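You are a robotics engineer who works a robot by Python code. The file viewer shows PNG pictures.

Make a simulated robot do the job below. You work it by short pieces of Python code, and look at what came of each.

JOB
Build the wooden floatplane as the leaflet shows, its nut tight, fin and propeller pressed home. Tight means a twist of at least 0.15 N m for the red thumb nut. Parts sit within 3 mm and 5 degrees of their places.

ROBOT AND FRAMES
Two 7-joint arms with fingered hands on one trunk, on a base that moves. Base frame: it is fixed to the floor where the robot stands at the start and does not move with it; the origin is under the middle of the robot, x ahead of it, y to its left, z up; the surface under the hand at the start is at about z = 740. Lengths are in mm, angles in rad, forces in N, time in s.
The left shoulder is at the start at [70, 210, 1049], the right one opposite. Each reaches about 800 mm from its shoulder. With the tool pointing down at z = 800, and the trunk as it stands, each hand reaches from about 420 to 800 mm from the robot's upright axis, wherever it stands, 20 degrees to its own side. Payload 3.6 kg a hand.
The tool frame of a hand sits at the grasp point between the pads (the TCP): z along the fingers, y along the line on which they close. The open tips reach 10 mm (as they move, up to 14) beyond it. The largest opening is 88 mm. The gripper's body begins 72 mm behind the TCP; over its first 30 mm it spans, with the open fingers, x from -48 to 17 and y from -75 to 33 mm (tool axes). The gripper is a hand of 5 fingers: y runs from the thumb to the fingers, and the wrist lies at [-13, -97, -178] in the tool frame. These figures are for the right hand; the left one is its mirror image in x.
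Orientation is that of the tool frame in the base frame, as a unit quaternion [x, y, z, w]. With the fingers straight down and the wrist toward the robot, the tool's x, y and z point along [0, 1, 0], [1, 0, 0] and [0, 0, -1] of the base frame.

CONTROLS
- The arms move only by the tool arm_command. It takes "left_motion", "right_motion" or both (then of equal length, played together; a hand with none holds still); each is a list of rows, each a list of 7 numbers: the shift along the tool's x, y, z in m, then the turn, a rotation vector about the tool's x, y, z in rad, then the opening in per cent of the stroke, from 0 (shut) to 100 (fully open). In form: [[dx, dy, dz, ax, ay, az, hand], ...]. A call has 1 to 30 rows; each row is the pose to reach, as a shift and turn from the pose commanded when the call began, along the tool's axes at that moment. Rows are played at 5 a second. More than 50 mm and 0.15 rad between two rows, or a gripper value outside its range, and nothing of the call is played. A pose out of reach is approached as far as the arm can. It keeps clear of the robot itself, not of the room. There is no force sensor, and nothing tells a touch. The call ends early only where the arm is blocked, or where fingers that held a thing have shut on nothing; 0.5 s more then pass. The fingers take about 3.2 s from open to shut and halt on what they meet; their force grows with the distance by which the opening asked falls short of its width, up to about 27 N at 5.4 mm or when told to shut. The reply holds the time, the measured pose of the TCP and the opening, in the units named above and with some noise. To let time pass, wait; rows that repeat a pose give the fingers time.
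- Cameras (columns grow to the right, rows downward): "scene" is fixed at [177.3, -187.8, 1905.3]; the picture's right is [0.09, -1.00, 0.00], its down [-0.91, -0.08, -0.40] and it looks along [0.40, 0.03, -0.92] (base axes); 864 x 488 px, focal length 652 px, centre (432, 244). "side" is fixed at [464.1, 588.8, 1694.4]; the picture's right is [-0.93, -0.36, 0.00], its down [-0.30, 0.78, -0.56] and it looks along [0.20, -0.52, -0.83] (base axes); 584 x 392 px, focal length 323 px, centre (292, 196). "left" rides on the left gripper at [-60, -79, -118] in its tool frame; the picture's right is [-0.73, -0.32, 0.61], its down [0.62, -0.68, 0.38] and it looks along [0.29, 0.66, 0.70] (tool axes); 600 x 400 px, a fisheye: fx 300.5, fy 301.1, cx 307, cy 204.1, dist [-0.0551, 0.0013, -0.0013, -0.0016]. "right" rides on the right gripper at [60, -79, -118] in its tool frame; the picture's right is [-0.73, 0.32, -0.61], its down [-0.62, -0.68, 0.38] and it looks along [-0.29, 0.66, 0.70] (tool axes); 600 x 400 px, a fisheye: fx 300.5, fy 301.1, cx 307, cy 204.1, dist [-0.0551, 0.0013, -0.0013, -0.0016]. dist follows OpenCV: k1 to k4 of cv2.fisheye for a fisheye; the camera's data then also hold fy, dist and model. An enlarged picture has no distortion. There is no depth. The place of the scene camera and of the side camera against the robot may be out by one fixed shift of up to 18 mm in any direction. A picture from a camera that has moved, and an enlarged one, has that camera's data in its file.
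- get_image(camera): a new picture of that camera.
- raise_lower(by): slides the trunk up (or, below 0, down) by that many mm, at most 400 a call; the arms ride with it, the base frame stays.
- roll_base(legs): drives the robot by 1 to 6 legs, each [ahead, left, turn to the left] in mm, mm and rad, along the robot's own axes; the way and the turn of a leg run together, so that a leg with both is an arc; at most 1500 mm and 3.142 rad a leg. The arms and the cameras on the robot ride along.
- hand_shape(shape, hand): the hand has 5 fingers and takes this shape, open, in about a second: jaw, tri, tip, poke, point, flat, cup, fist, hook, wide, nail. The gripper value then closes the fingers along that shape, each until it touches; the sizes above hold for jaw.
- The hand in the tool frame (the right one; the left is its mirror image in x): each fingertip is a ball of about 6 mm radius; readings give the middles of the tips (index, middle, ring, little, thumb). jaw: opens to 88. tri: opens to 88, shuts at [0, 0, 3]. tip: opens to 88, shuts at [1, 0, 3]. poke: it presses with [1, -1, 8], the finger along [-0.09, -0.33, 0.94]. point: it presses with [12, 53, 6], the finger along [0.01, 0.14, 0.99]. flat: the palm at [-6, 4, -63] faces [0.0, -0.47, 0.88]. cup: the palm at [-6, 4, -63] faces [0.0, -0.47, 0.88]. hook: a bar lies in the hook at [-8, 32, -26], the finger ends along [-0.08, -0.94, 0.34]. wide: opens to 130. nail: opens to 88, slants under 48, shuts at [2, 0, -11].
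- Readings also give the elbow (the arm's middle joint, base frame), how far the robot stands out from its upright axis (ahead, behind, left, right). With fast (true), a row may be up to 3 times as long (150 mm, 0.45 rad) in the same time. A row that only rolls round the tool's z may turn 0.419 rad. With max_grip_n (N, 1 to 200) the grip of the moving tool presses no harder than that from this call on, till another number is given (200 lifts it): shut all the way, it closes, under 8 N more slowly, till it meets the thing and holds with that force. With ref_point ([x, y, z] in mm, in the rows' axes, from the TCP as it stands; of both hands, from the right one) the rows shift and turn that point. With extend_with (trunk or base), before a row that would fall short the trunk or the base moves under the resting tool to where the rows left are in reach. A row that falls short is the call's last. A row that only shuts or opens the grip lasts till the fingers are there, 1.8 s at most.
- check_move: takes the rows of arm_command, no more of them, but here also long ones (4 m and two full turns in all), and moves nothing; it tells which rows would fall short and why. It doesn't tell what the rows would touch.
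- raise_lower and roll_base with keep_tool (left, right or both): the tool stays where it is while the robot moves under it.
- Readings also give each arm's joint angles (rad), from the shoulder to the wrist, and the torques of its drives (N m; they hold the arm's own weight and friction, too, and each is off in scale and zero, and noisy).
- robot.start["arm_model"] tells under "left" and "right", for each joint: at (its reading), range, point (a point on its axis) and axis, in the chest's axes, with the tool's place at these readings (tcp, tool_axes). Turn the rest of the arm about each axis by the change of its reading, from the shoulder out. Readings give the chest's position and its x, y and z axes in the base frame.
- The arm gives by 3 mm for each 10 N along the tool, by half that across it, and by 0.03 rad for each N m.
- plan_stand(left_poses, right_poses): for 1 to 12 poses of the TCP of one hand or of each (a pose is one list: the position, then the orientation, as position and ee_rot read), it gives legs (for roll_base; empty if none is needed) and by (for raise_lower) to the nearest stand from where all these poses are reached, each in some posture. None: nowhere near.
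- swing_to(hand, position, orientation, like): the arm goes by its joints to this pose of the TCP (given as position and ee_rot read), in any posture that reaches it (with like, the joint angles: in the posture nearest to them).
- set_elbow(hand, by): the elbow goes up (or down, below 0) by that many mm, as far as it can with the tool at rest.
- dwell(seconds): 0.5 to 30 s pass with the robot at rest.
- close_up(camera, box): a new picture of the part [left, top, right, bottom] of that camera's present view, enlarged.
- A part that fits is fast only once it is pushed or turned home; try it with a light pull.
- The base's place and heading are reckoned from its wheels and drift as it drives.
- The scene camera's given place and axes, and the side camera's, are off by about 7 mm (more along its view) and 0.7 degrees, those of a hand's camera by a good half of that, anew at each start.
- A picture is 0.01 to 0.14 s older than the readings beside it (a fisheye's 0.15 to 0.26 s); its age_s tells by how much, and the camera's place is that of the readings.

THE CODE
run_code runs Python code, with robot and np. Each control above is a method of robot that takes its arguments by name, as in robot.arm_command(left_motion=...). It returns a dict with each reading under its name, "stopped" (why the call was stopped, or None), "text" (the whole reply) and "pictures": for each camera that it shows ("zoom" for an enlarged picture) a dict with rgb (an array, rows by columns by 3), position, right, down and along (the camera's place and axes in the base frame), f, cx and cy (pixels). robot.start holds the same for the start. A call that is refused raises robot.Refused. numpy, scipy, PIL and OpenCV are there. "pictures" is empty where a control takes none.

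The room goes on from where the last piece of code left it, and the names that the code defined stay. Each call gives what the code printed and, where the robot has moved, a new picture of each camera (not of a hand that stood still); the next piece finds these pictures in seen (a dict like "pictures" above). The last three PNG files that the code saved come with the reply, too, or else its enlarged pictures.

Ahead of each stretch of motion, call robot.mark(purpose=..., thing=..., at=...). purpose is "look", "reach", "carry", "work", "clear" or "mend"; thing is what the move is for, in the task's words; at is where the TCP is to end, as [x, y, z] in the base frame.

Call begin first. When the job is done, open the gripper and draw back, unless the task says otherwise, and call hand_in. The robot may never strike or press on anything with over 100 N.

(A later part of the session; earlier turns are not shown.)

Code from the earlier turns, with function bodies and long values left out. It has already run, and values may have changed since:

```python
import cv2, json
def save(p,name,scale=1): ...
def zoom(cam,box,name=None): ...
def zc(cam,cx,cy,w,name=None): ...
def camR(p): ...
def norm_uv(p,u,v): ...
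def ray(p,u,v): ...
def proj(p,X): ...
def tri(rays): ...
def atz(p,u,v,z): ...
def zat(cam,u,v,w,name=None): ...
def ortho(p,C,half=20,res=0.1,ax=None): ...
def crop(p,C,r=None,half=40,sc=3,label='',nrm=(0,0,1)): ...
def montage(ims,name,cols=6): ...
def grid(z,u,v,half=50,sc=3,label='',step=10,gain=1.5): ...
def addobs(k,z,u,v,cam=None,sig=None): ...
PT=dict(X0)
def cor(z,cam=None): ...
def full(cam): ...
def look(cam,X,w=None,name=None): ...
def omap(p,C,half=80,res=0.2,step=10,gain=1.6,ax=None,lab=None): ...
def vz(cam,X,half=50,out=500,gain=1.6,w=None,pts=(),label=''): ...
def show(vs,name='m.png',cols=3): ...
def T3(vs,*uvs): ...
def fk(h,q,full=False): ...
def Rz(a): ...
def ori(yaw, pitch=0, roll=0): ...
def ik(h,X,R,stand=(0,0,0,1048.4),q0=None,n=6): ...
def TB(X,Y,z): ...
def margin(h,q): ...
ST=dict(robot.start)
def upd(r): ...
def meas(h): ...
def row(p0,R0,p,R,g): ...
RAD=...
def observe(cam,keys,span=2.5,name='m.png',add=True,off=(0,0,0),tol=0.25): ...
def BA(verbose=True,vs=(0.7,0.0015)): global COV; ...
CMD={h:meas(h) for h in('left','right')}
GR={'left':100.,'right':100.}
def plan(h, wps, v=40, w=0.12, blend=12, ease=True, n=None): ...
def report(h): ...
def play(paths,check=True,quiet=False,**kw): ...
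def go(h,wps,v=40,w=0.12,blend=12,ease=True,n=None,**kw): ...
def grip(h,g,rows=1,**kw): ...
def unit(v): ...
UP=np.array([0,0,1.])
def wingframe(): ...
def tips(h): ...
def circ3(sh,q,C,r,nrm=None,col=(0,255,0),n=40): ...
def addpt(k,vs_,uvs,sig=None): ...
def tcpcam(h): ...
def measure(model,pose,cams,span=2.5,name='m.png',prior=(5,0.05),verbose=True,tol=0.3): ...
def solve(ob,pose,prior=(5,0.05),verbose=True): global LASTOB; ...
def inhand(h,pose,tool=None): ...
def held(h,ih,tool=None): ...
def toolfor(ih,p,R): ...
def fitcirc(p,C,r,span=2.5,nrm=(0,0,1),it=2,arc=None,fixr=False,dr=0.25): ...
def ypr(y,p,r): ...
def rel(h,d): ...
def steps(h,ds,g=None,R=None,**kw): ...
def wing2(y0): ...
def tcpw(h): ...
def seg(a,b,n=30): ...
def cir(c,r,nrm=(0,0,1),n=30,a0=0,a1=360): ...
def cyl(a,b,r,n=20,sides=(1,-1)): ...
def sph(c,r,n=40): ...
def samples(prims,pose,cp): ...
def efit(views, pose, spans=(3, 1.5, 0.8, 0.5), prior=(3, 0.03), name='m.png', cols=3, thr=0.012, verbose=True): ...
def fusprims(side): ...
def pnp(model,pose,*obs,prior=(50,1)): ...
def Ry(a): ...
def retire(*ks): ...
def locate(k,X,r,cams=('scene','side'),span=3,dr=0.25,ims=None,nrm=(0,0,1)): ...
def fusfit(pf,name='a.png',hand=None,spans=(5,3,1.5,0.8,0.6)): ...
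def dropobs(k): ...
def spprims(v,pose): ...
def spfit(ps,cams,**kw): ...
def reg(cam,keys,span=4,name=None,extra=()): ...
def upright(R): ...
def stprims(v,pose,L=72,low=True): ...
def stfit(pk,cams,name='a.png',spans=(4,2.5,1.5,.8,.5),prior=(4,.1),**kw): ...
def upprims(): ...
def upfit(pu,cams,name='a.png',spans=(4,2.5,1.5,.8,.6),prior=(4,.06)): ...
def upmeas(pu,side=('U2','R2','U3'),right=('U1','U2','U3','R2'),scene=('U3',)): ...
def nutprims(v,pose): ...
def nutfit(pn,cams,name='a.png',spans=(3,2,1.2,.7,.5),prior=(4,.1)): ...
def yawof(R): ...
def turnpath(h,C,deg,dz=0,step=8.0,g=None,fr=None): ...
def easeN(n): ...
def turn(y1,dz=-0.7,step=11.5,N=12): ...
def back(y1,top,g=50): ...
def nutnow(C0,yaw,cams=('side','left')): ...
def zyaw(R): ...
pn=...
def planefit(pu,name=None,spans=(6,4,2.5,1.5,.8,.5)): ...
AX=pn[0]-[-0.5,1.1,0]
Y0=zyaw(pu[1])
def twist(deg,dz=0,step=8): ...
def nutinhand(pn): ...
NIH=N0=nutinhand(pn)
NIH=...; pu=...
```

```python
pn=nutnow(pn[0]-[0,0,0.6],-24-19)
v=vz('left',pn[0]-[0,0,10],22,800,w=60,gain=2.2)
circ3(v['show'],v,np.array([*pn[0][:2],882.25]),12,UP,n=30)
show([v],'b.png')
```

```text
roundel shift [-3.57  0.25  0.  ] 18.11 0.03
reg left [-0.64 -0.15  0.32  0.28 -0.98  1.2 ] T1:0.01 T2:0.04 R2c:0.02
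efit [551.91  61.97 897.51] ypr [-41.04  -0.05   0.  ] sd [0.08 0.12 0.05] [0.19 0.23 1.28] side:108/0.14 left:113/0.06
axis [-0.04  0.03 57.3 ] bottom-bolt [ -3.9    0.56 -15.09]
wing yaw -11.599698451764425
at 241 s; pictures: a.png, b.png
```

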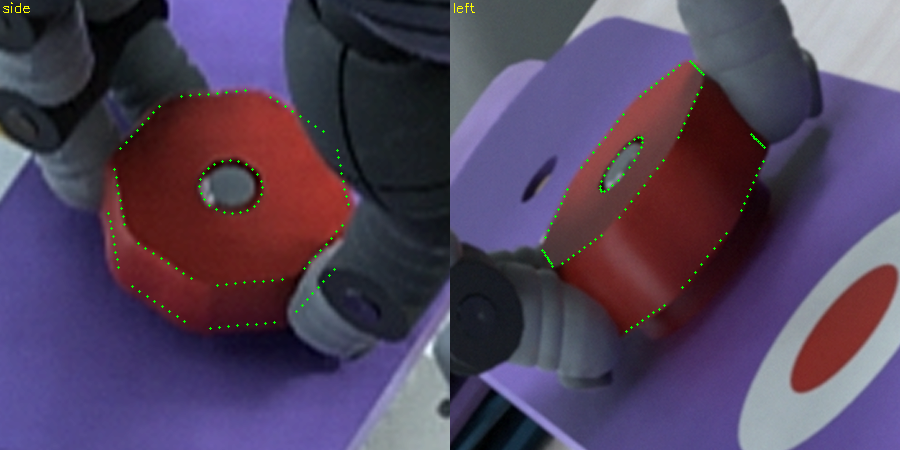

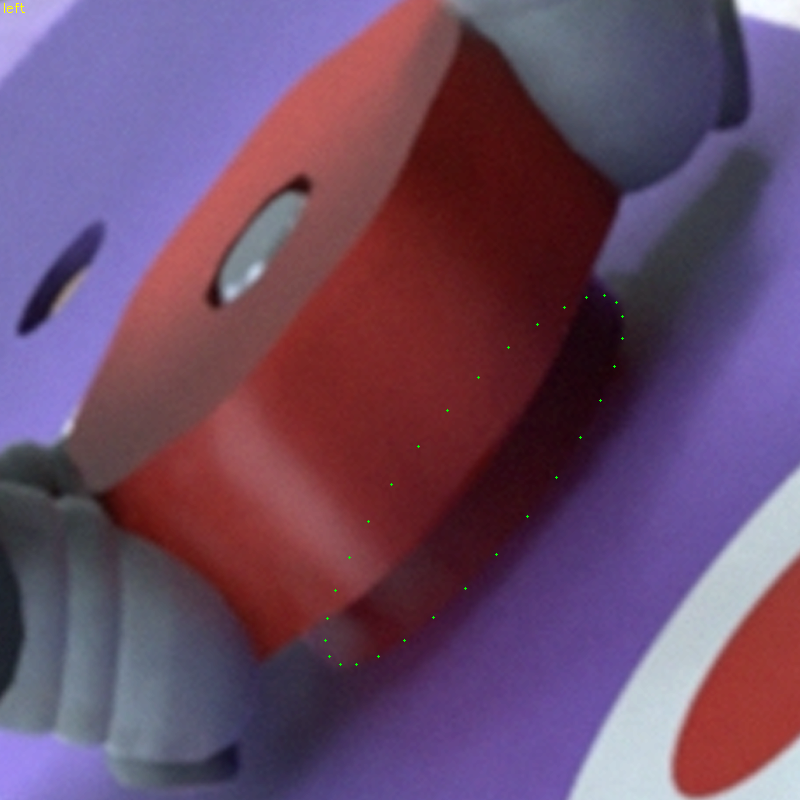

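```python
back(149,pn[0][2]-0.3); grip('right',0,max_grip_n=12,quiet=True)
pu=planefit(pu); print(ST['right_joint torques'])
NIH=-12; NIH=N0=nutinhand(pn); print('nut in hand',N0)
for d in(-22,)*8:
    r=twist(d,dz=-0.1); pu=planefit(pu); NIH=nutinhand(pn)
    print('hand',round(yawof(CMD['right'][1])),'nut in hand',round(NIH,1),'plane',round(zyaw(pu[1])-Y0,2),ST['right_joint torques'])
    if abs(zyaw(pu[1])-Y0)>1.0 or NIH-N0>8: break
```

```text
pose [551.64  61.58 882.25] ypr [-11.5  -0.    0. ] sd [0.15 0.15 0.01] [0.01 0.01 0.14] si.1:0.08 sc.-1:0.07
[13.81, -0.3, 5.98, -0.24, 0.37, -0.1, 0.02]
nut in hand -14.076339321824264
pose [551.65  61.6  882.25] ypr [-11.49  -0.     0.  ] sd [0.15 0.15 0.01] [0.01 0.01 0.14] si.1:0.07 sc.-1:0.07
hand 127 nut in hand -12.7 plane -0.02 [13.34, -0.29, 6.08, 0.68, 0.53, 0.13, 0.0]
pose [551.65  61.6  882.25] ypr [-11.49  -0.     0.  ] sd [0.15 0.15 0.01] [0.01 0.01 0.14] si.1:0.07 sc.-1:0.07
hand 105 nut in hand -13.9 plane -0.02 [12.11, -0.67, 5.0, 0.5, 0.15, 0.29, 0.07]
pose [551.66  61.65 882.25] ypr [-11.53  -0.     0.  ] sd [2.9  0.61 0.01] [0.01 0.01 2.83] si.1:0.12 sc.1:0.12
hand 83 nut in hand -14.6 plane -0.05 [11.79, -0.96, 6.28, -0.4, 0.18, 0.58, -0.04]
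pose [551.66  61.63 882.25] ypr [-11.57  -0.     0.  ] sd [2.9  0.61 0.01] [0.01 0.01 2.83] si.1:0.11 sc.1:0.11
hand 61 nut in hand -13.2 plane -0.09 [10.74, -0.95, 6.19, -0.06, -0.32, 0.69, 0.08]
pose [551.66  61.63 882.25] ypr [-11.58  -0.     0.  ] sd [2.9  0.61 0.01] [0.01 0.01 2.83] si.1:0.09 sc.1:0.09
hand 39 nut in hand -9.4 plane -0.1 [10.58, -1.01, 5.79, 0.29, -0.43, 0.16, -0.01]
pose [551.64  61.54 882.25] ypr [-11.57  -0.     0.  ] sd [2.9  0.63 0.01] [0.01 0.01 2.83] si.1:0.00
hand 17 nut in hand -3.9 plane -0.09 [10.23, -1.06, 5.47, 1.45, -0.4, -0.01, 0.16]
at 256 s; pictures: scene, right, side, a.png
```

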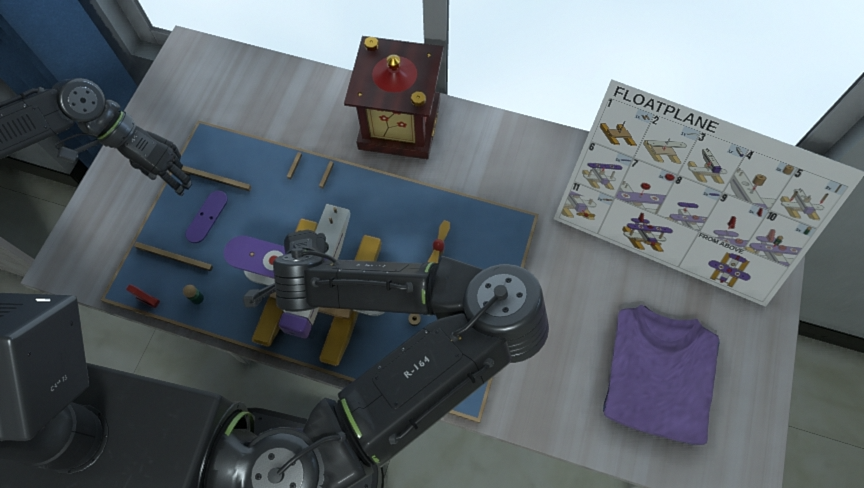

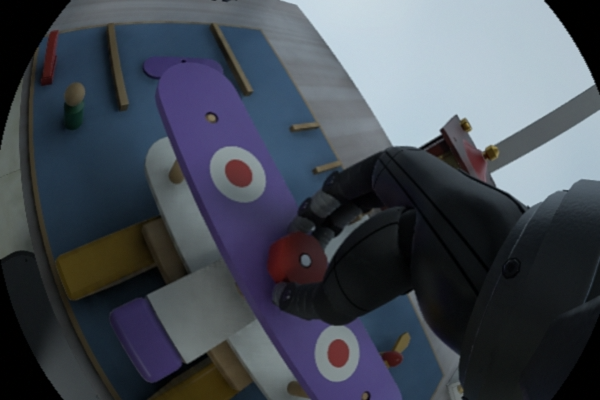

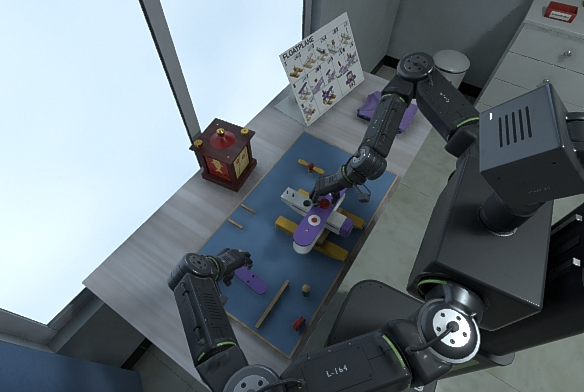

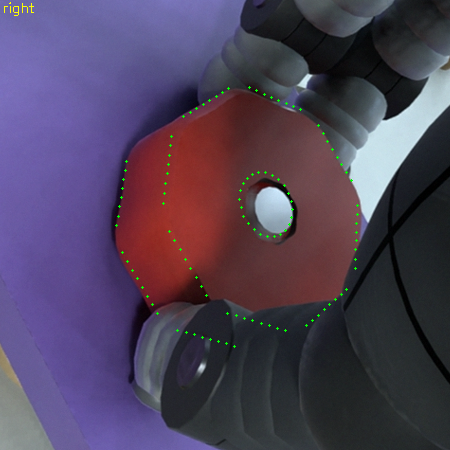

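```python
print(ST['right_fingertips'])
pn=nutnow(pn[0]-[0.2,0,0.3],17-2)
r=grip('right',0,max_grip_n=200); print(r['right_fingertips'],r['right_joint torques']); pn=nutnow(pn[0],zyaw(pn[1]))
r=twist(-12,step=6); print(r['right_fingertips'],r['right_joint torques']); report('right'); pu=planefit(pu); pn=nutnow(pn[0],zyaw(pn[1])-6)
```

```text
[[7.0, 17.2, 2.6], [-7.0, 17.9, 3.0], [-21.5, -3.9, -54.5], [-30.7, -5.7, -59.2], [-0.8, -20.7, 2.6]]
roundel shift [-3.72  0.8   0.  ] 18.11 0.02
reg left [-0.72 -0.12  0.14  0.45 -1.15  1.36] T1:0.01 T2:0.04 R2c:0.02
efit [551.86  61.86 897.01] ypr [12.35  0.27  0.1 ] sd [0.07 0.11 0.06] [0.22 0.29 1.22] side:108/0.14 left:115/0.11
axis [ 0.28 -0.04 57.3 ] bottom-bolt [ -4.04   0.47 -15.58]
wing yaw -11.376478606132565
right t 256.7 cmd [552.43  60.91 893.41] meas-cmd [ 0.77  0.39 -0.91] mrad [0.77 4.41 4.29] w 21.8 q [1.698, 0.81, -1.969, 2.442, 0.726, -1.138, 1.435] chest z 1134.8
[[7.9, 15.9, 2.7], [-7.0, 17.9, 3.0], [-21.5, -3.9, -54.5], [-30.7, -5.7, -59.2], [-0.3, -18.9, 2.5]] [10.58, -1.04, 5.6, 0.81, -0.51, 0.02, 0.17]
roundel shift [-3.72  0.6   0.  ] 18.1 0.04
reg left [-0.71 -0.07  0.16  0.35 -1.18  0.98] T1:0.03 T2:0.03 R2c:0.01
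efit [551.79  62.03 897.03] ypr [10.23 -0.03 -0.08] sd [0.08 0.11 0.06] [0.22 0.32 1.3 ] side:105/0.14 left:113/0.15
axis [-0.04  0.07 57.3 ] bottom-bolt [ -4.02   0.62 -15.56]
wing yaw -11.515578700772016
[[5.7, 17.2, 2.3], [-7.1, 17.4, 3.2], [-21.5, -3.9, -54.5], [-30.7, -5.7, -59.2], [-0.3, -18.9, 2.5]] [11.06, -0.1, 5.4, -0.04, -0.58, -0.76, 0.15]
right t 258.0 cmd [552.43  60.91 893.41] meas-cmd [ 0.97  0.69 -0.51] mrad [-1.6   4.18 10.32] w 19.9 q [1.721, 0.726, -1.988, 2.452, 0.723, -1.295, 1.684] chest z 1133.8
pose [551.68  61.73 882.25] ypr [-11.57  -0.     0.  ] sd [2.9  0.63 0.01] [0.01 0.01 2.83] si.1:0.00
roundel shift [-3.69  0.59  0.  ] 18.11 0.03
reg left [-0.72 -0.1   0.2   0.31 -1.15  0.93] T1:0.01 T2:0.02 R2c:0.01
efit [551.94  61.89 897.02] ypr [-2.86  0.04  0.04] sd [0.06 0.1  0.05] [0.18 0.24 1.  ] side:108/0.10 left:108/0.05
axis [ 0.03 -0.04 57.3 ] bottom-bolt [ -3.89   0.51 -15.58]
wing yaw -11.38060463848011
at 258 s; pictures: scene, right, side, a.png
```

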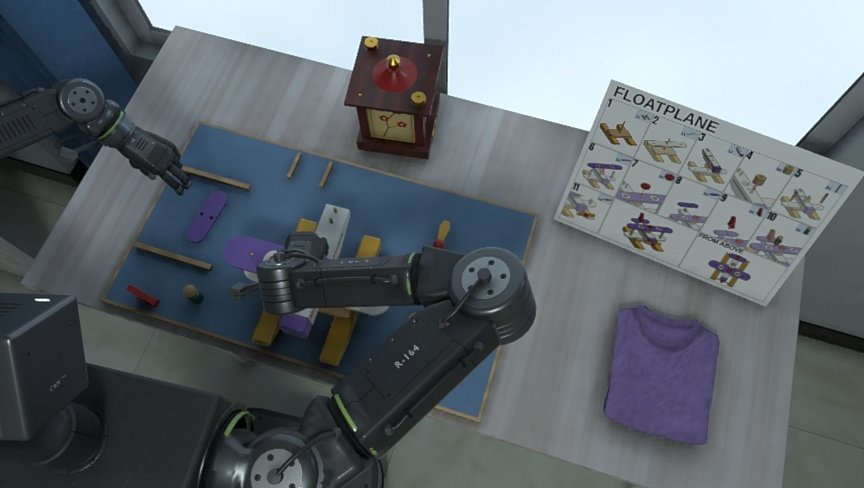

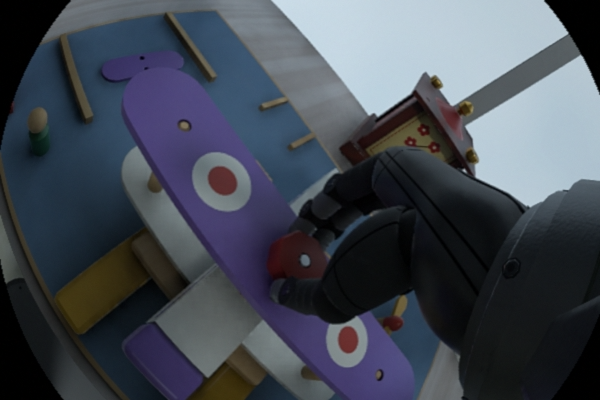

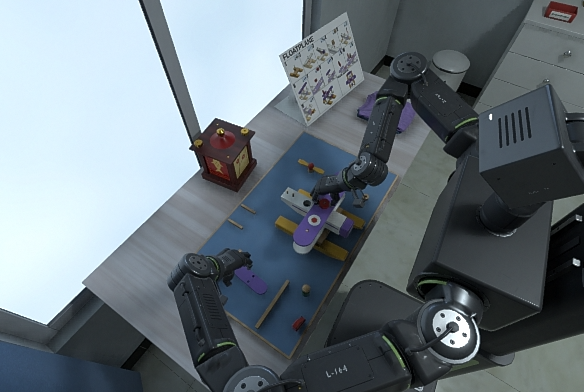

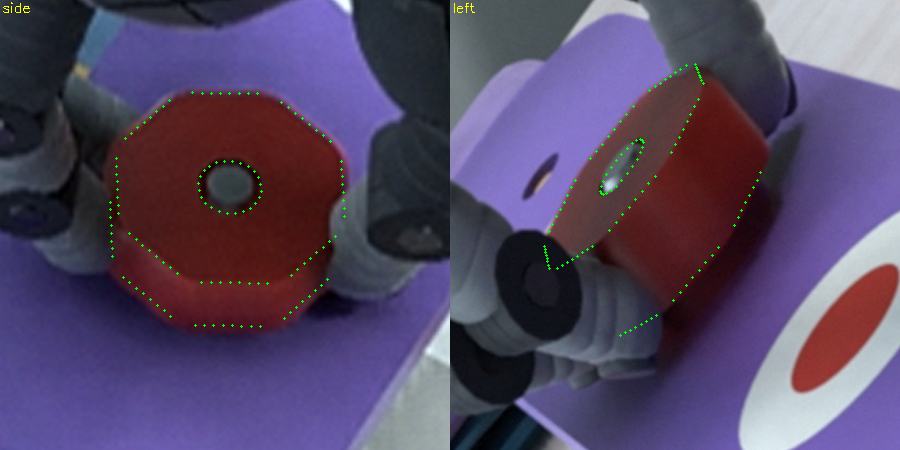

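```python
for d in(-16,-16):
    y=zyaw(pn[1]); r=twist(d,step=6); print(r['right_fingertips'],r['right_joint torques']); report('right'); pu=planefit(pu); pn=nutnow(pn[0],y+d*0.75); print('nut turned',zyaw(pn[1])-y)
    if abs(zyaw(pu[1])-Y0)>1.0 or zyaw(pn[1])-y>-7: break
```

```text
[[5.7, 16.2, 2.7], [-7.7, 17.5, 2.7], [-21.5, -3.9, -54.5], [-30.7, -5.7, -59.2], [-3.2, -19.7, 2.1]] [11.2, -0.23, 3.81, -0.2, -0.11, -0.6, 0.19]
right t 259.4 cmd [552.43  60.91 893.41] meas-cmd [ 1.57  3.49 -0.81] mrad [ 1.81  4.09 12.2 ] w 19.2 q [1.862, 0.548, -2.112, 2.428, 0.822, -1.396, 2.075] chest z 1133.9
pose [551.56  61.09 882.25] ypr [-12.2  -0.    0. ] sd [2.89 0.66 0.01] [0.01 0.01 2.83] si.1:0.00
roundel shift [-3.16  0.02  0.  ] 18.1 0.03
reg left [-0.18  1.19  0.53 -2.55 -0.06  0.41] T1:0.05 T2:0.05 R2c:0.02
efit [552.14  61.49 897.15] ypr [-12.97  -0.     0.02] sd [0.07 0.1  0.05] [0.19 0.22 1.13] side:105/0.12 left:119/0.07
axis [-0.01 -0.01 57.3 ] bottom-bolt [ -3.68   0.1  -15.45]
wing yaw -11.719691363922337
nut turned -10.10456800461956
[[5.7, 16.2, 2.7], [-9.6, 18.1, 2.4], [-21.5, -3.9, -54.5], [-30.7, -5.7, -59.2], [-3.2, -18.3, 1.9]] [11.24, -0.31, 3.95, 0.41, 0.07, -0.22, 0.23]
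right t 260.7 cmd [552.43  60.91 893.41] meas-cmd [ 0.77  1.29 -0.41] mrad [-3.14  5.12 13.19] w 19.8 q [2.009, 0.349, -2.222, 2.375, 1.021, -1.398, 2.428] chest z 1134.7
pose [551.1   59.   882.25] ypr [-13.3  -0.    0. ] sd [2.88 0.72 0.01] [0.01 0.01 2.83] si.1:0.01
roundel shift [-2.5  -2.15  0.  ] 18.11 0.02
reg left [-0.15  1.23  0.34 -2.48 -0.06  0.24] T1:0.04 T2:0.04 R2c:0.01
efit [551.85  60.5  897.29] ypr [-28.44  -0.13  -0.09] sd [0.08 0.12 0.06] [0.21 0.26 1.28] side:105/0.18 left:118/0.08
axis [-0.07  0.14 57.3 ] bottom-bolt [ -3.96  -0.93 -15.3 ]
wing yaw -12.865777929269923
nut turned -15.473544584349938
at 261 s; pictures: scene, right, side, a.png
```

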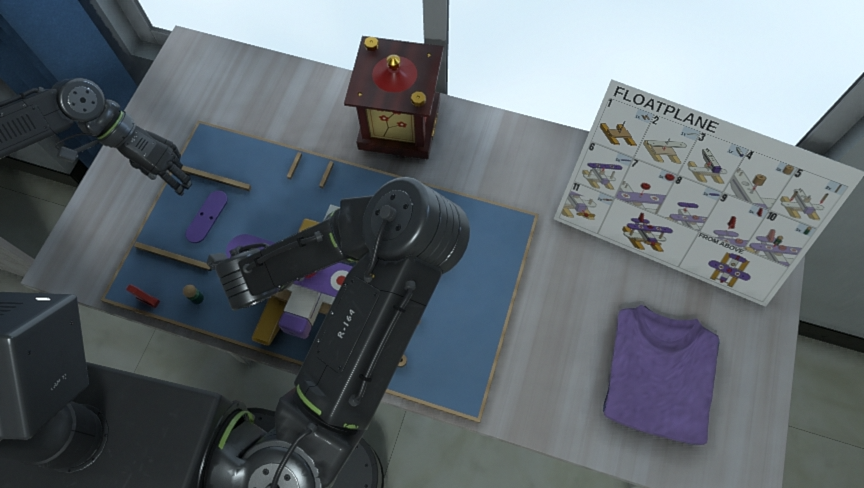

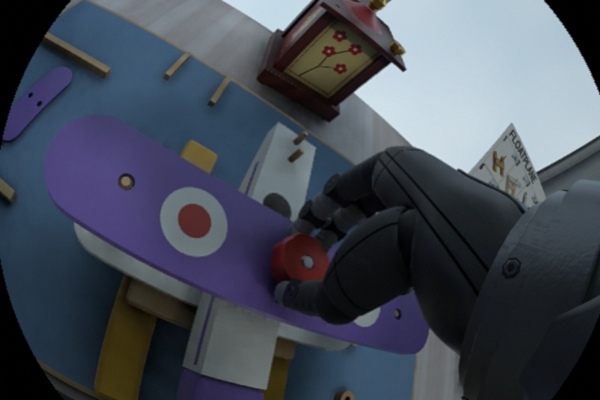

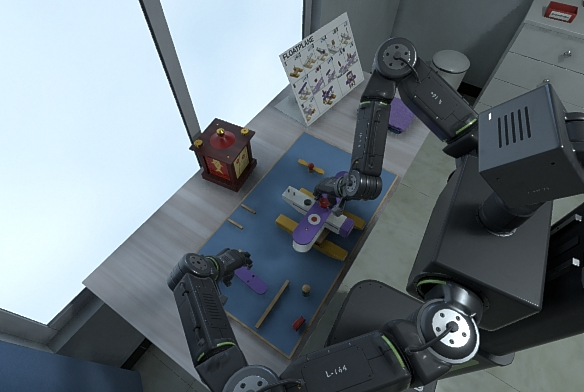

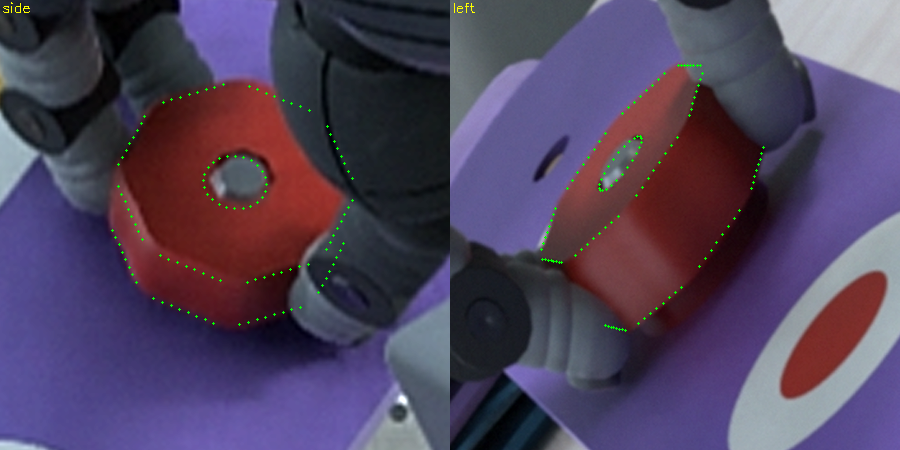

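```python
robot.mark(purpose='clear',thing='red thumb nut',at=[659,-152,870])
r=grip('right',54,max_grip_n=5,quiet=True); print(r['right_joint torques'])
r=go('right',[(rel('right',[0,0,40]),),([615,-60,935],ori(35)),([659,-152,870],ori(77.3))],v=36,w=0.135,blend=10)
pu=planefit(pu)
pf=fusfit((np.array([*pu[0][:2],845.7]),pu[1]),spans=(4,3,1.5,.8,.6),name=None)
pn=nutfit((np.array([*pu[0][:2],897.]),pn[1]),['scene','side'],name=None)
C=pu[0]-[0,0,103]; axp=(pu[1]@[0,-1,0],pu[1]@[-1,0,0])
montage([omap(look('scene',C,330),C,160,0.4,20,ax=axp),vz('side',pu[0]-[0,0,40],150,800,w=130)['show']],'a.png',2)
PG=[pf[0]+pf[1]@[s,0,15.2] for s in(109.8,131.8)]
vs=[vz(c,p,10,300,pts=[p]) for p in PG for c in('scene','side')]; show(vs,'b.png',4)
```

```text
[10.98, 0.43, 4.25, 0.28, -0.3, -0.34, 0.0]
right t 266.3 cmd [ 659. -152.  870.] meas-cmd [ 0.9 -0.2 -0.8] mrad [ 0.66  5.96 -2.75] w 48.0 q [1.611, 0.99, -1.913, 1.388, 2.316, -1.056, -1.375] chest z 1133.1
pose [550.66  59.03 882.25] ypr [-13.66  -0.     0.  ] sd [0.1  0.11 0.01] [0.01 0.01 0.1 ] si.1:0.03 si.-1:0.01 sc.1:0.04 sc.-1:0.01
efit [550.52  59.92 845.79] ypr [-13.58  -0.16  -0.05] sd [0.04 0.05 0.09] [0.12 0.07 0.04] scene:240/0.10 side:231/0.12
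efit [551.12  59.25 896.76] ypr [-28.37  -0.12   0.78] sd [0.06 0.06 0.12] [0.51 0.65 0.89] scene:97/0.07 side:116/0.12
axis [-0.47 -0.63 57.29] bottom-bolt [ -4.58  -1.98 -15.83]
at 266 s; pictures: scene, right, side, a.png, b.png
```

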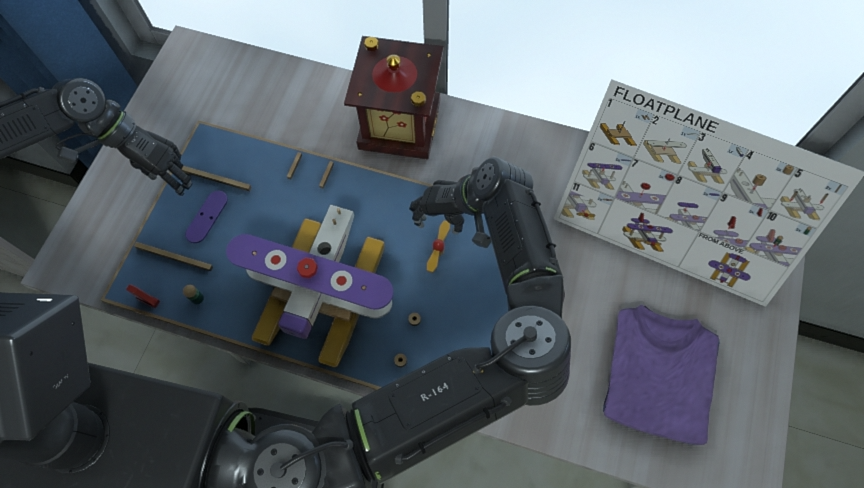

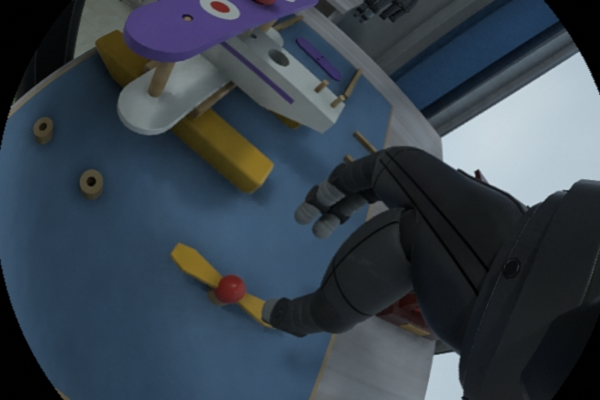

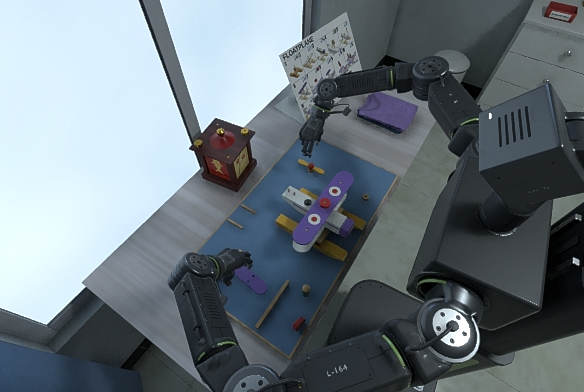

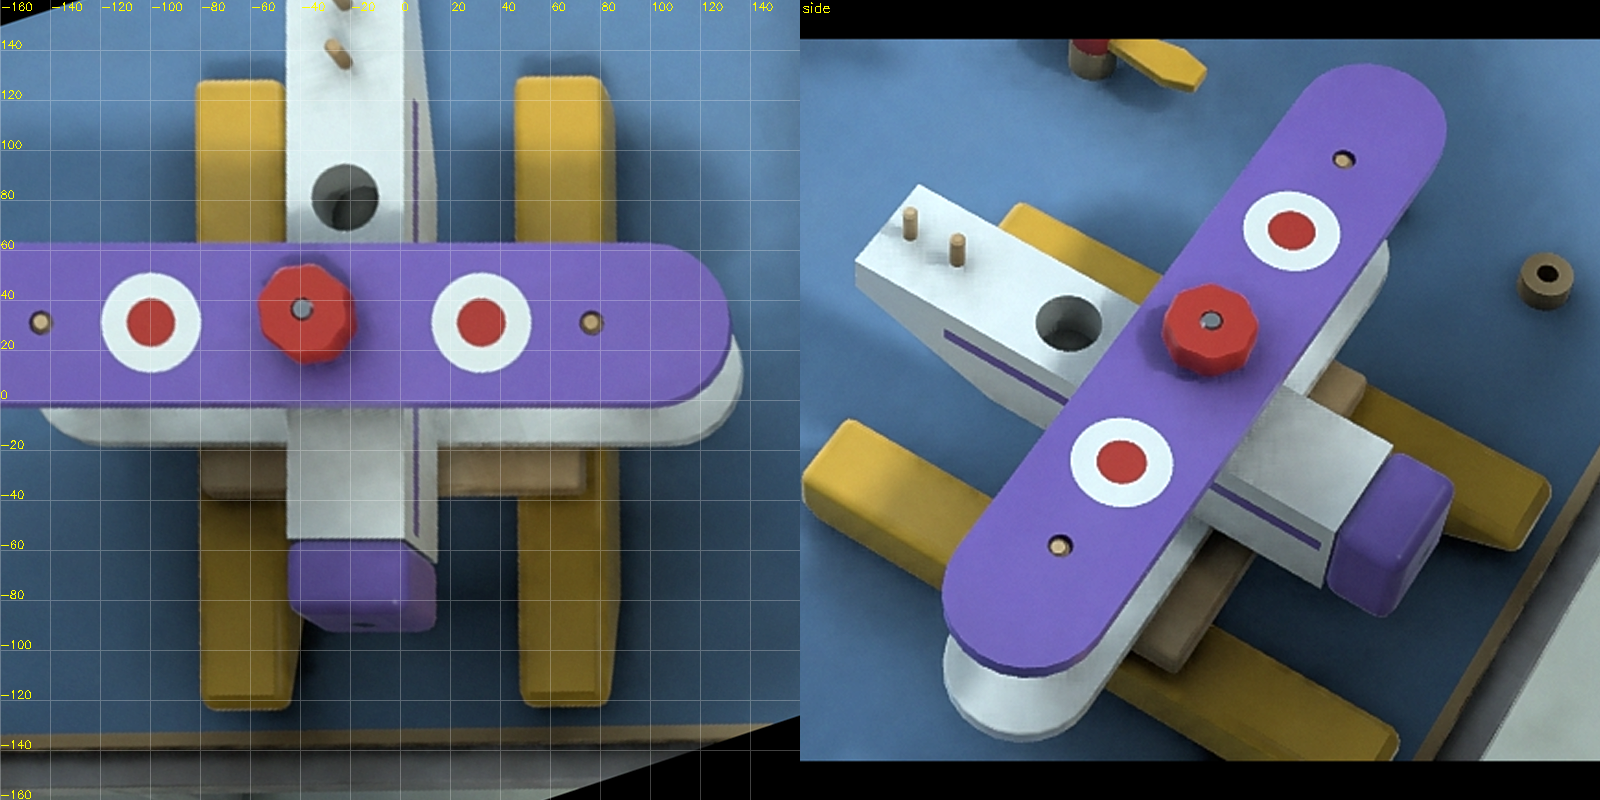

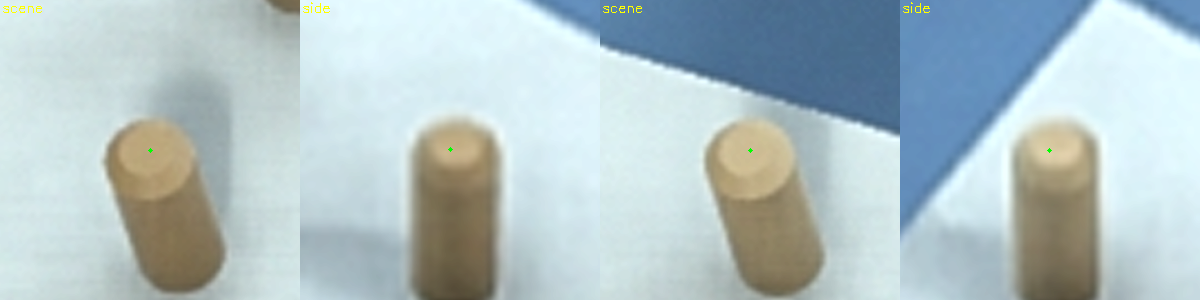

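```python
PG=[T3(vs[0:2],(148,148),(156,150)),T3(vs[2:4],(148,147),(157,149))]
d=PG[1]-PG[0]; print(np.degrees(np.arctan2(d[1],d[0])),np.linalg.norm(d)); YAW=-13.6; PF=pf
for k,s in(('R1b',-1),('R2b',1)): PT[k]=pu[0]+pu[1]@[0,60*s,0]
PT['Fc3']=pf[0]+pf[1]@[58.3,0,0]; RAD['Fc3']=12.7; PT['Fc3']=locate('Fc3',PT['Fc3'],12.7)[0]
TC=(PT['T1']+PT['T2'])/2; d=PT['T2']-PT['T1']; ty=np.degrees(np.arctan2(d[1],d[0]))
def tpprims(): return [cir([s*11,0,0],3.7,n=24) for s in(1,-1)]+[seg([s*19.7,-40,0],[s*19.7,40,0],40) for s in(1,-1)]+[cir([0,40,0],19.7,a0=0,a1=180,n=30),cir([0,-40,0],19.7,a0=180,a1=360,n=30)]
def tpfit(pt_,cams,name='a.png',spans=(3,2,1.2,.7,.5),prior=(4,.1)):
    V=[vz(c,pt_[0],70,600,w={'left':260,'right':170}.get(c)) for c in cams]
    return efit([(v,tpprims()) for v in V],pt_,name=name,spans=spans,prior=prior,cols=3)
ptp=tpfit((TC,Rz(ty)),['scene','side'],prior=(1,np.array([.001,.001,.05]))); print(TC,ty); ty=zyaw(ptp[1])
robot.mark(purpose='reach',thing='tailplane',at=list(TC))
r=upd(robot.hand_shape(shape='nail',hand='left')); print(r['left_fingertips'],r['left_width']); GR['left']=min(100,round(r['left_width']/0.88))
r=go('left',[(TC+[0,4,55],ori(ty),54),(TC+[0,0,25],)],v=22,blend=8); print(r['left_fingertips'])
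reg('left',['T1','T2']); xl,Rl=tcpw('left')
```

```text
[656.92  34.25 861.78] [0.19 0.19]
[678.26  29.07 861.99] [0.23 0.23]
-13.648073240569445 21.95807526477223
Fc3 [607.15  46.18 846.12] [0.04 0.04]
efit [694.79 308.75 754.59] ypr [-108.74    0.01    0.01] sd [0.05 0.03 0.07] [0.05 0.05 0.06] scene:188/0.05 side:181/0.05
[694.76 308.95 754.54] -108.77303334746996
[[-0.3, 48.1, 2.1], [6.8, -3.0, -35.5], [21.1, -6.5, -46.9], [31.2, -6.2, -51.6], [-0.5, -50.0, 1.4]] 77.3
left t 269.8 cmd [694.76 308.95 779.54] meas-cmd [-1.16  0.85 -1.44] mrad [4.6  3.29 1.63] w 49.0 q [1.401, 0.799, -1.881, 1.408, 2.243, -0.951, -1.501] chest z 1132.7
[[0.0, 28.9, -10.6], [7.2, -2.7, -40.6], [21.1, -6.5, -46.9], [31.2, -6.2, -51.6], [-1.0, -29.1, -10.1]]
reg left [-0.98  0.65  0.03 -0.7  -0.96  0.28] T1:0.02 T2:0.02
left registered true-cmd [-1.1   2.14 -0.9 ] [1.85 0.36 0.63]
at 270 s; pictures: scene, left, side, a.png
```

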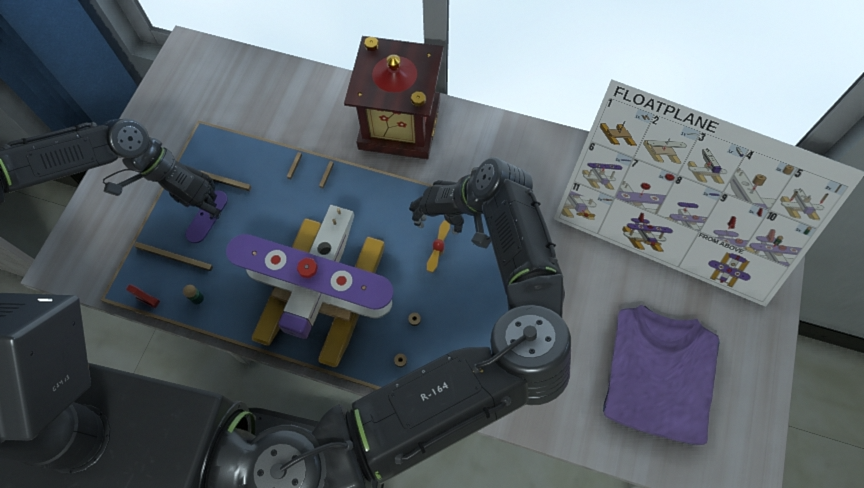

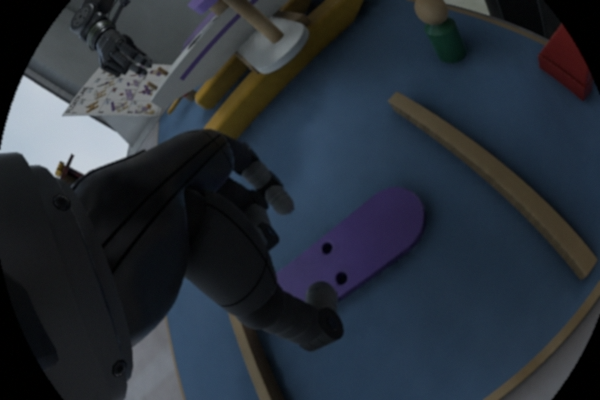

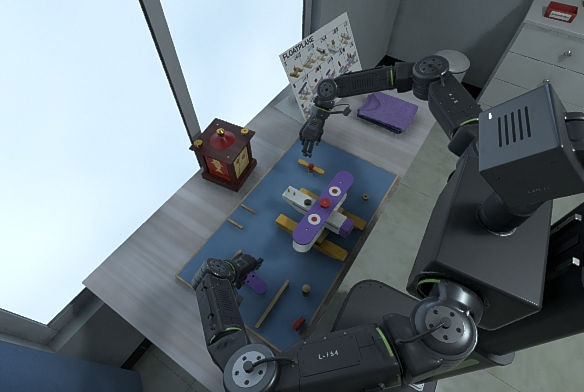

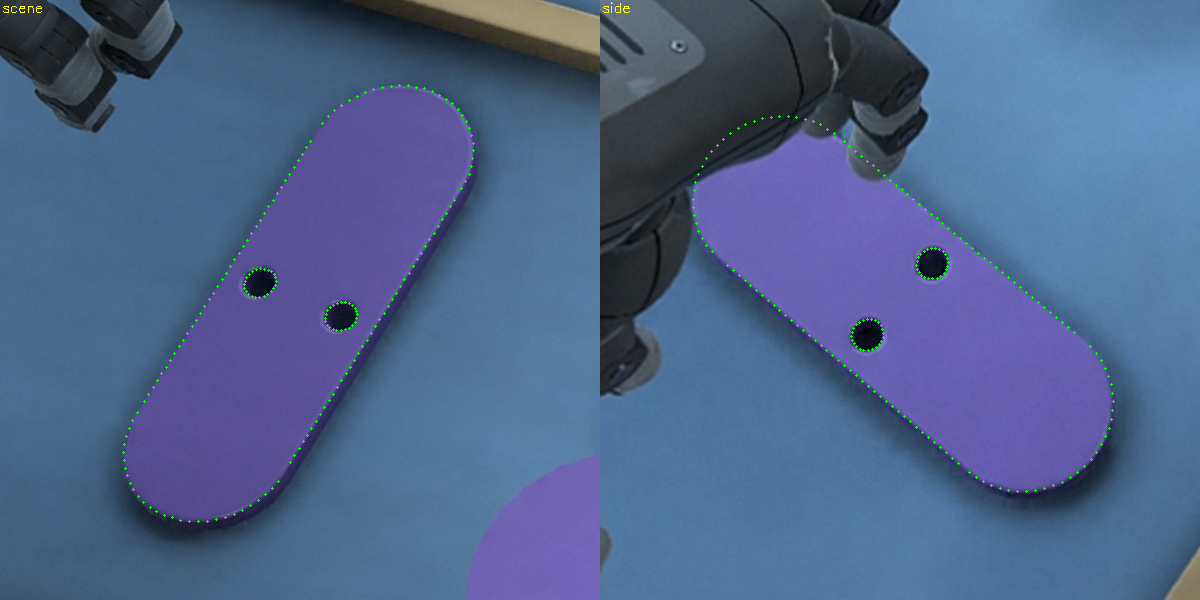

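```python
off=np.array([-1.1,1.6,-0.6]); print(ST['left_joint torques'])
Gt=np.array([*ptp[0][:2],742.8])+ori(ty)@[0.5,0,0]
r=go('left',[(Gt-off+[0,0,8],),(Gt-off,)],v=9,blend=2); print(r['left_fingertips'],r['left_joint torques'])
reg('left',['T1','T2']); xl,Rl=tcpw('left')
tp=xl+np.array(ST['left_fingertips'])@Rl.T; vs=[vz('left',tp[0],22,w=90,gain=2.4),vz('left',tp[4],25,w=130,gain=2.4),vz('scene',TC,45,gain=2.0)]; show(vs); print((tp-ptp[0])@ptp[1])
```

```text
[14.01, 1.3, 5.38, 1.14, 0.29, 0.05, 0.02]
left t 271.3 cmd [696.36 306.99 743.4 ] meas-cmd [-0.76  0.21  1.9 ] mrad [4.27 1.32 1.63] w 47.6 q [1.314, 0.75, -1.857, 1.314, 2.243, -0.934, -1.564] chest z 1132.7
[[0.0, 29.4, -11.0], [7.2, -2.7, -40.6], [21.1, -6.5, -46.9], [31.2, -6.2, -51.6], [-1.3, -30.2, -11.3]] [12.28, 1.88, 4.75, 1.11, 0.04, 0.0, -0.12]
reg left [-0.54  0.55 -0.09 -0.5  -0.48  0.07] T1:0.01 T2:0.01
left registered true-cmd [-0.22  2.32  2.09] [2.74 1.15 1.88]
[[ 28.46   1.18   1.83]
 [ -3.59   8.38  31.49]
 [ -7.4   22.29  37.76]
 [ -7.11  32.4   42.44]
 [-31.14  -0.23   2.26]]
at 271 s; pictures: scene, left, side, m.png
```

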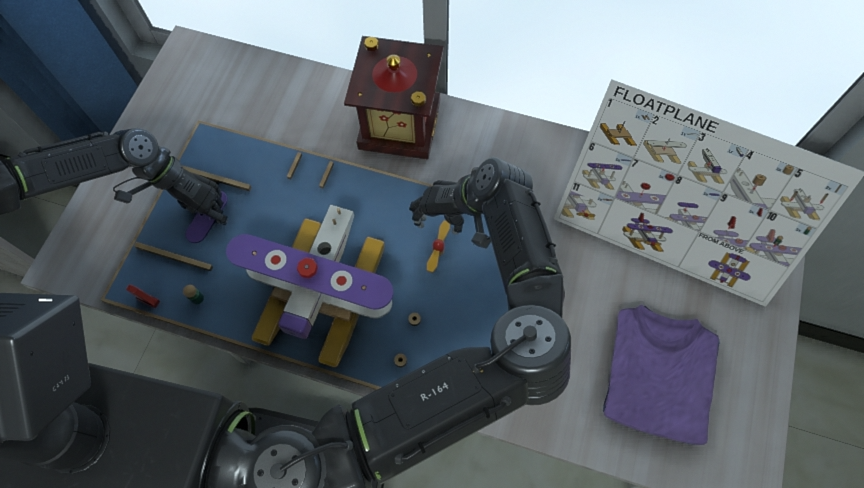

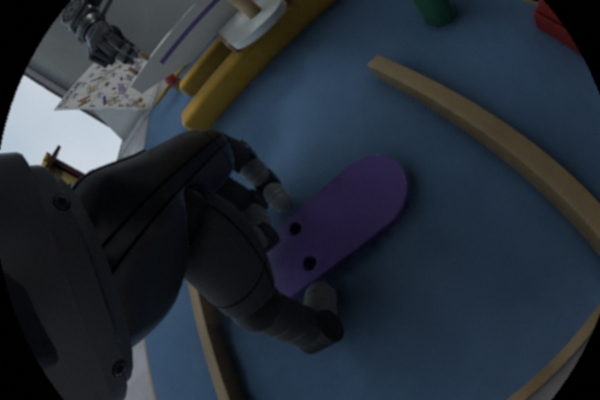

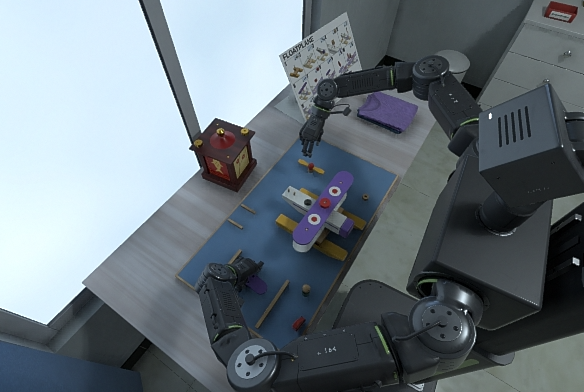

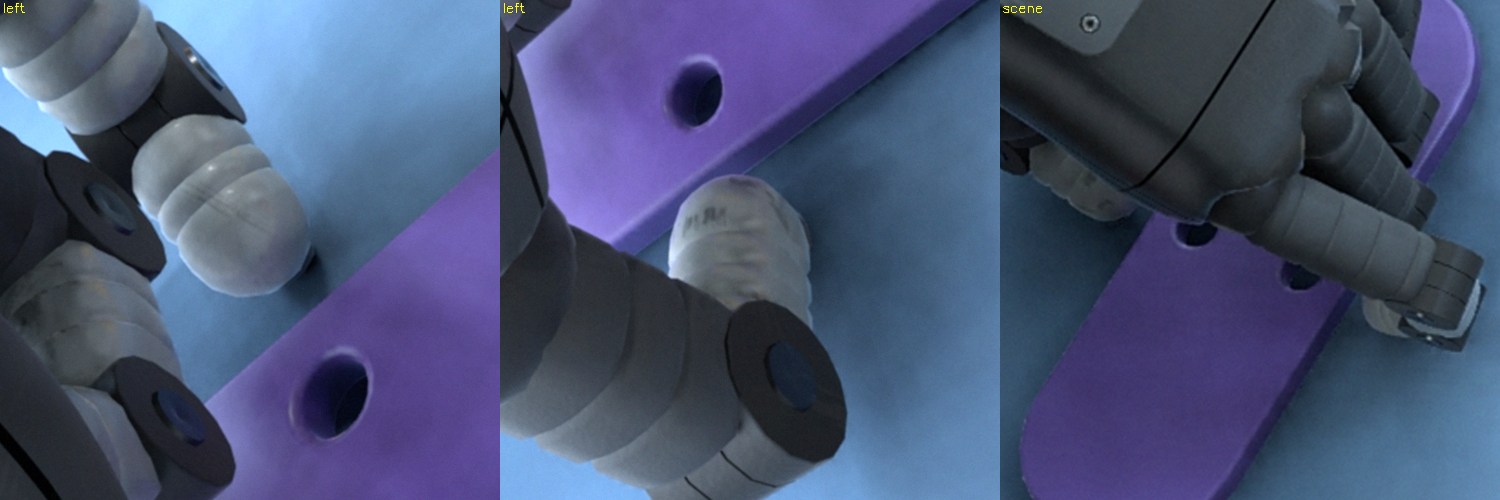

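```python
p0,R0=CMD['left']
r=play({'left':[(p0+[0,0,0.8],R0,0)]},check=False,max_grip_n=5); print(r['left_fingertips'],r['left_joint torques'])
tp=tips('left'); vs=[vz('left',tp[0],22,w=90,gain=2.4),vz('left',tp[4],25,w=130,gain=2.4),vz('scene',TC,45,gain=2.0)]; show(vs)
q=tpfit(ptp,['scene','side'],name=None)
```

```text
left t 272.7 cmd [696.36 306.99 744.2 ] meas-cmd [-1.26  0.91  0.8 ] mrad [4.6  3.29 1.63] w 37.0 q [1.314, 0.754, -1.857, 1.316, 2.241, -0.932, -1.564] chest z 1132.6
[[-1.1, 24.0, -10.8], [7.0, -2.9, -43.4], [21.7, -6.2, -49.9], [29.2, -6.9, -55.4], [-0.8, -25.0, -11.9]] [14.64, 0.65, 5.12, 1.15, 0.34, 0.04, -0.02]
efit [694.35 309.35 754.6 ] ypr [-108.95    1.15    0.07] sd [0.07 0.04 0.1 ] [0.25 0.18 0.1 ] scene:172/0.07 side:161/0.11
at 273 s; pictures: scene, left, side, m.png
```

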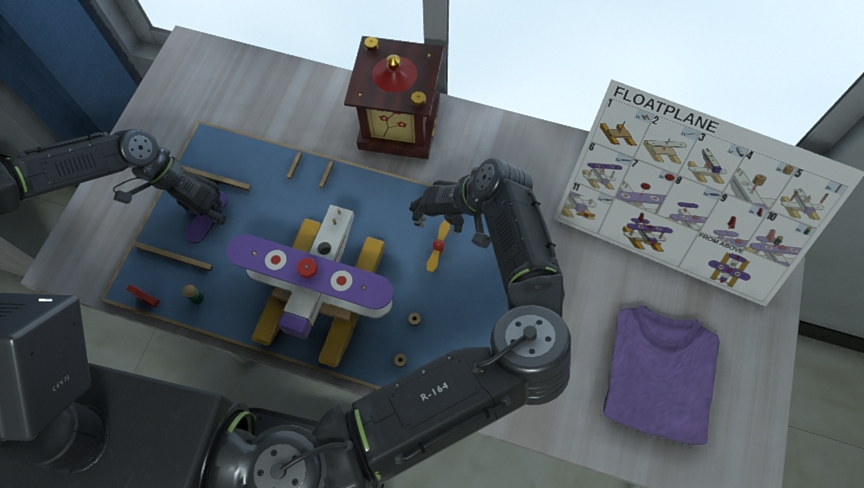

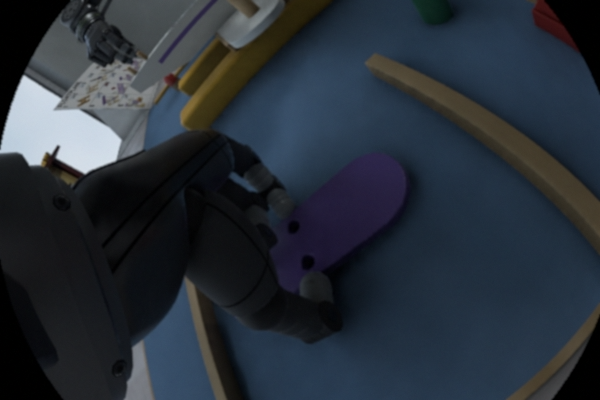

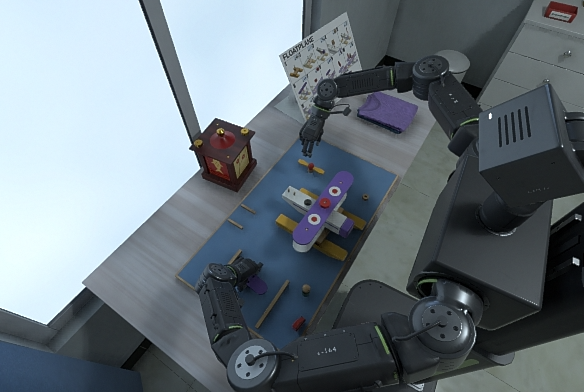

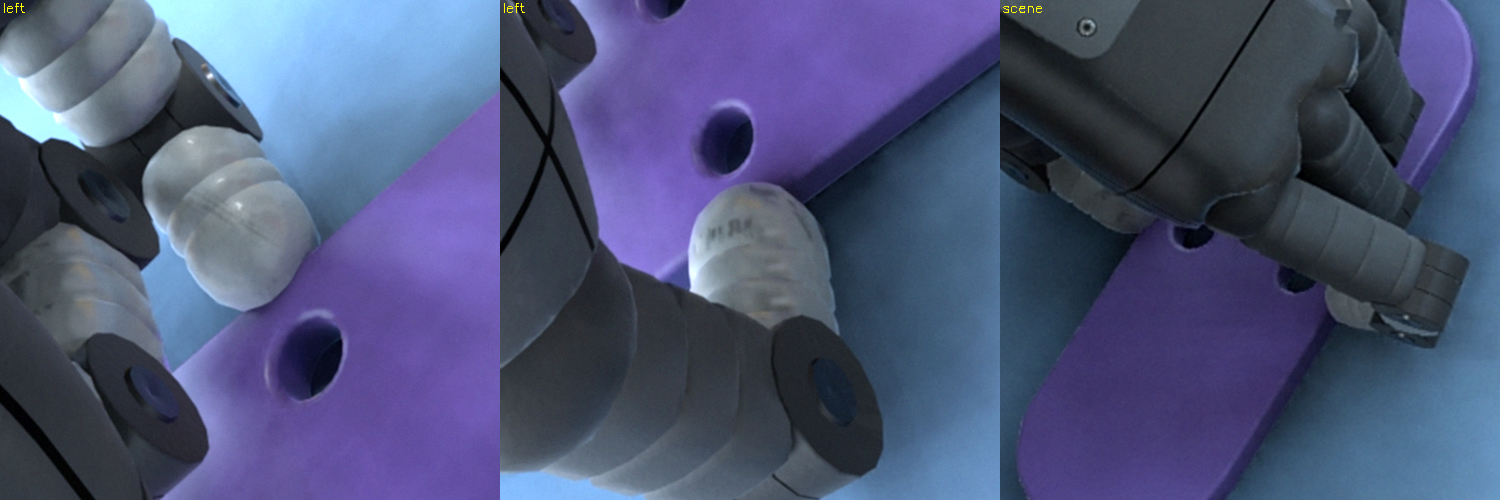

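```python
IH=inhand('left',(q[0],upright(q[1])))
robot.mark(purpose='carry',thing='tailplane',at=list((PG[0]+PG[1])/2-[0,0,19]))
r=steps('left',[4,12,20,25]); print(r['left_fingertips'])
q=tpfit(held('left',IH),['scene','side'],spans=(5,3,2,1.2,.7,.5)); print(held('left',IH)[0])
```

```text
left t 274.0 cmd [696.36 306.99 769.2 ] meas-cmd [-1.36  1.51 -0.5 ] mrad [4.27 1.32 1.63] w 36.3 q [1.381, 0.78, -1.881, 1.377, 2.248, -0.942, -1.52] chest z 1133.8
[[-1.1, 24.0, -10.8], [7.6, -2.2, -48.5], [20.6, -4.8, -53.2], [31.6, -5.4, -56.9], [-0.4, -24.3, -12.0]]
efit [693.73 307.58 777.19] ypr [-108.61    5.1     3.  ] sd [0.06 0.04 0.09] [0.26 0.18 0.09] scene:168/0.08 side:158/0.08
[694.35 309.35 779.6 ]
at 274 s; pictures: scene, left, side, a.png
```

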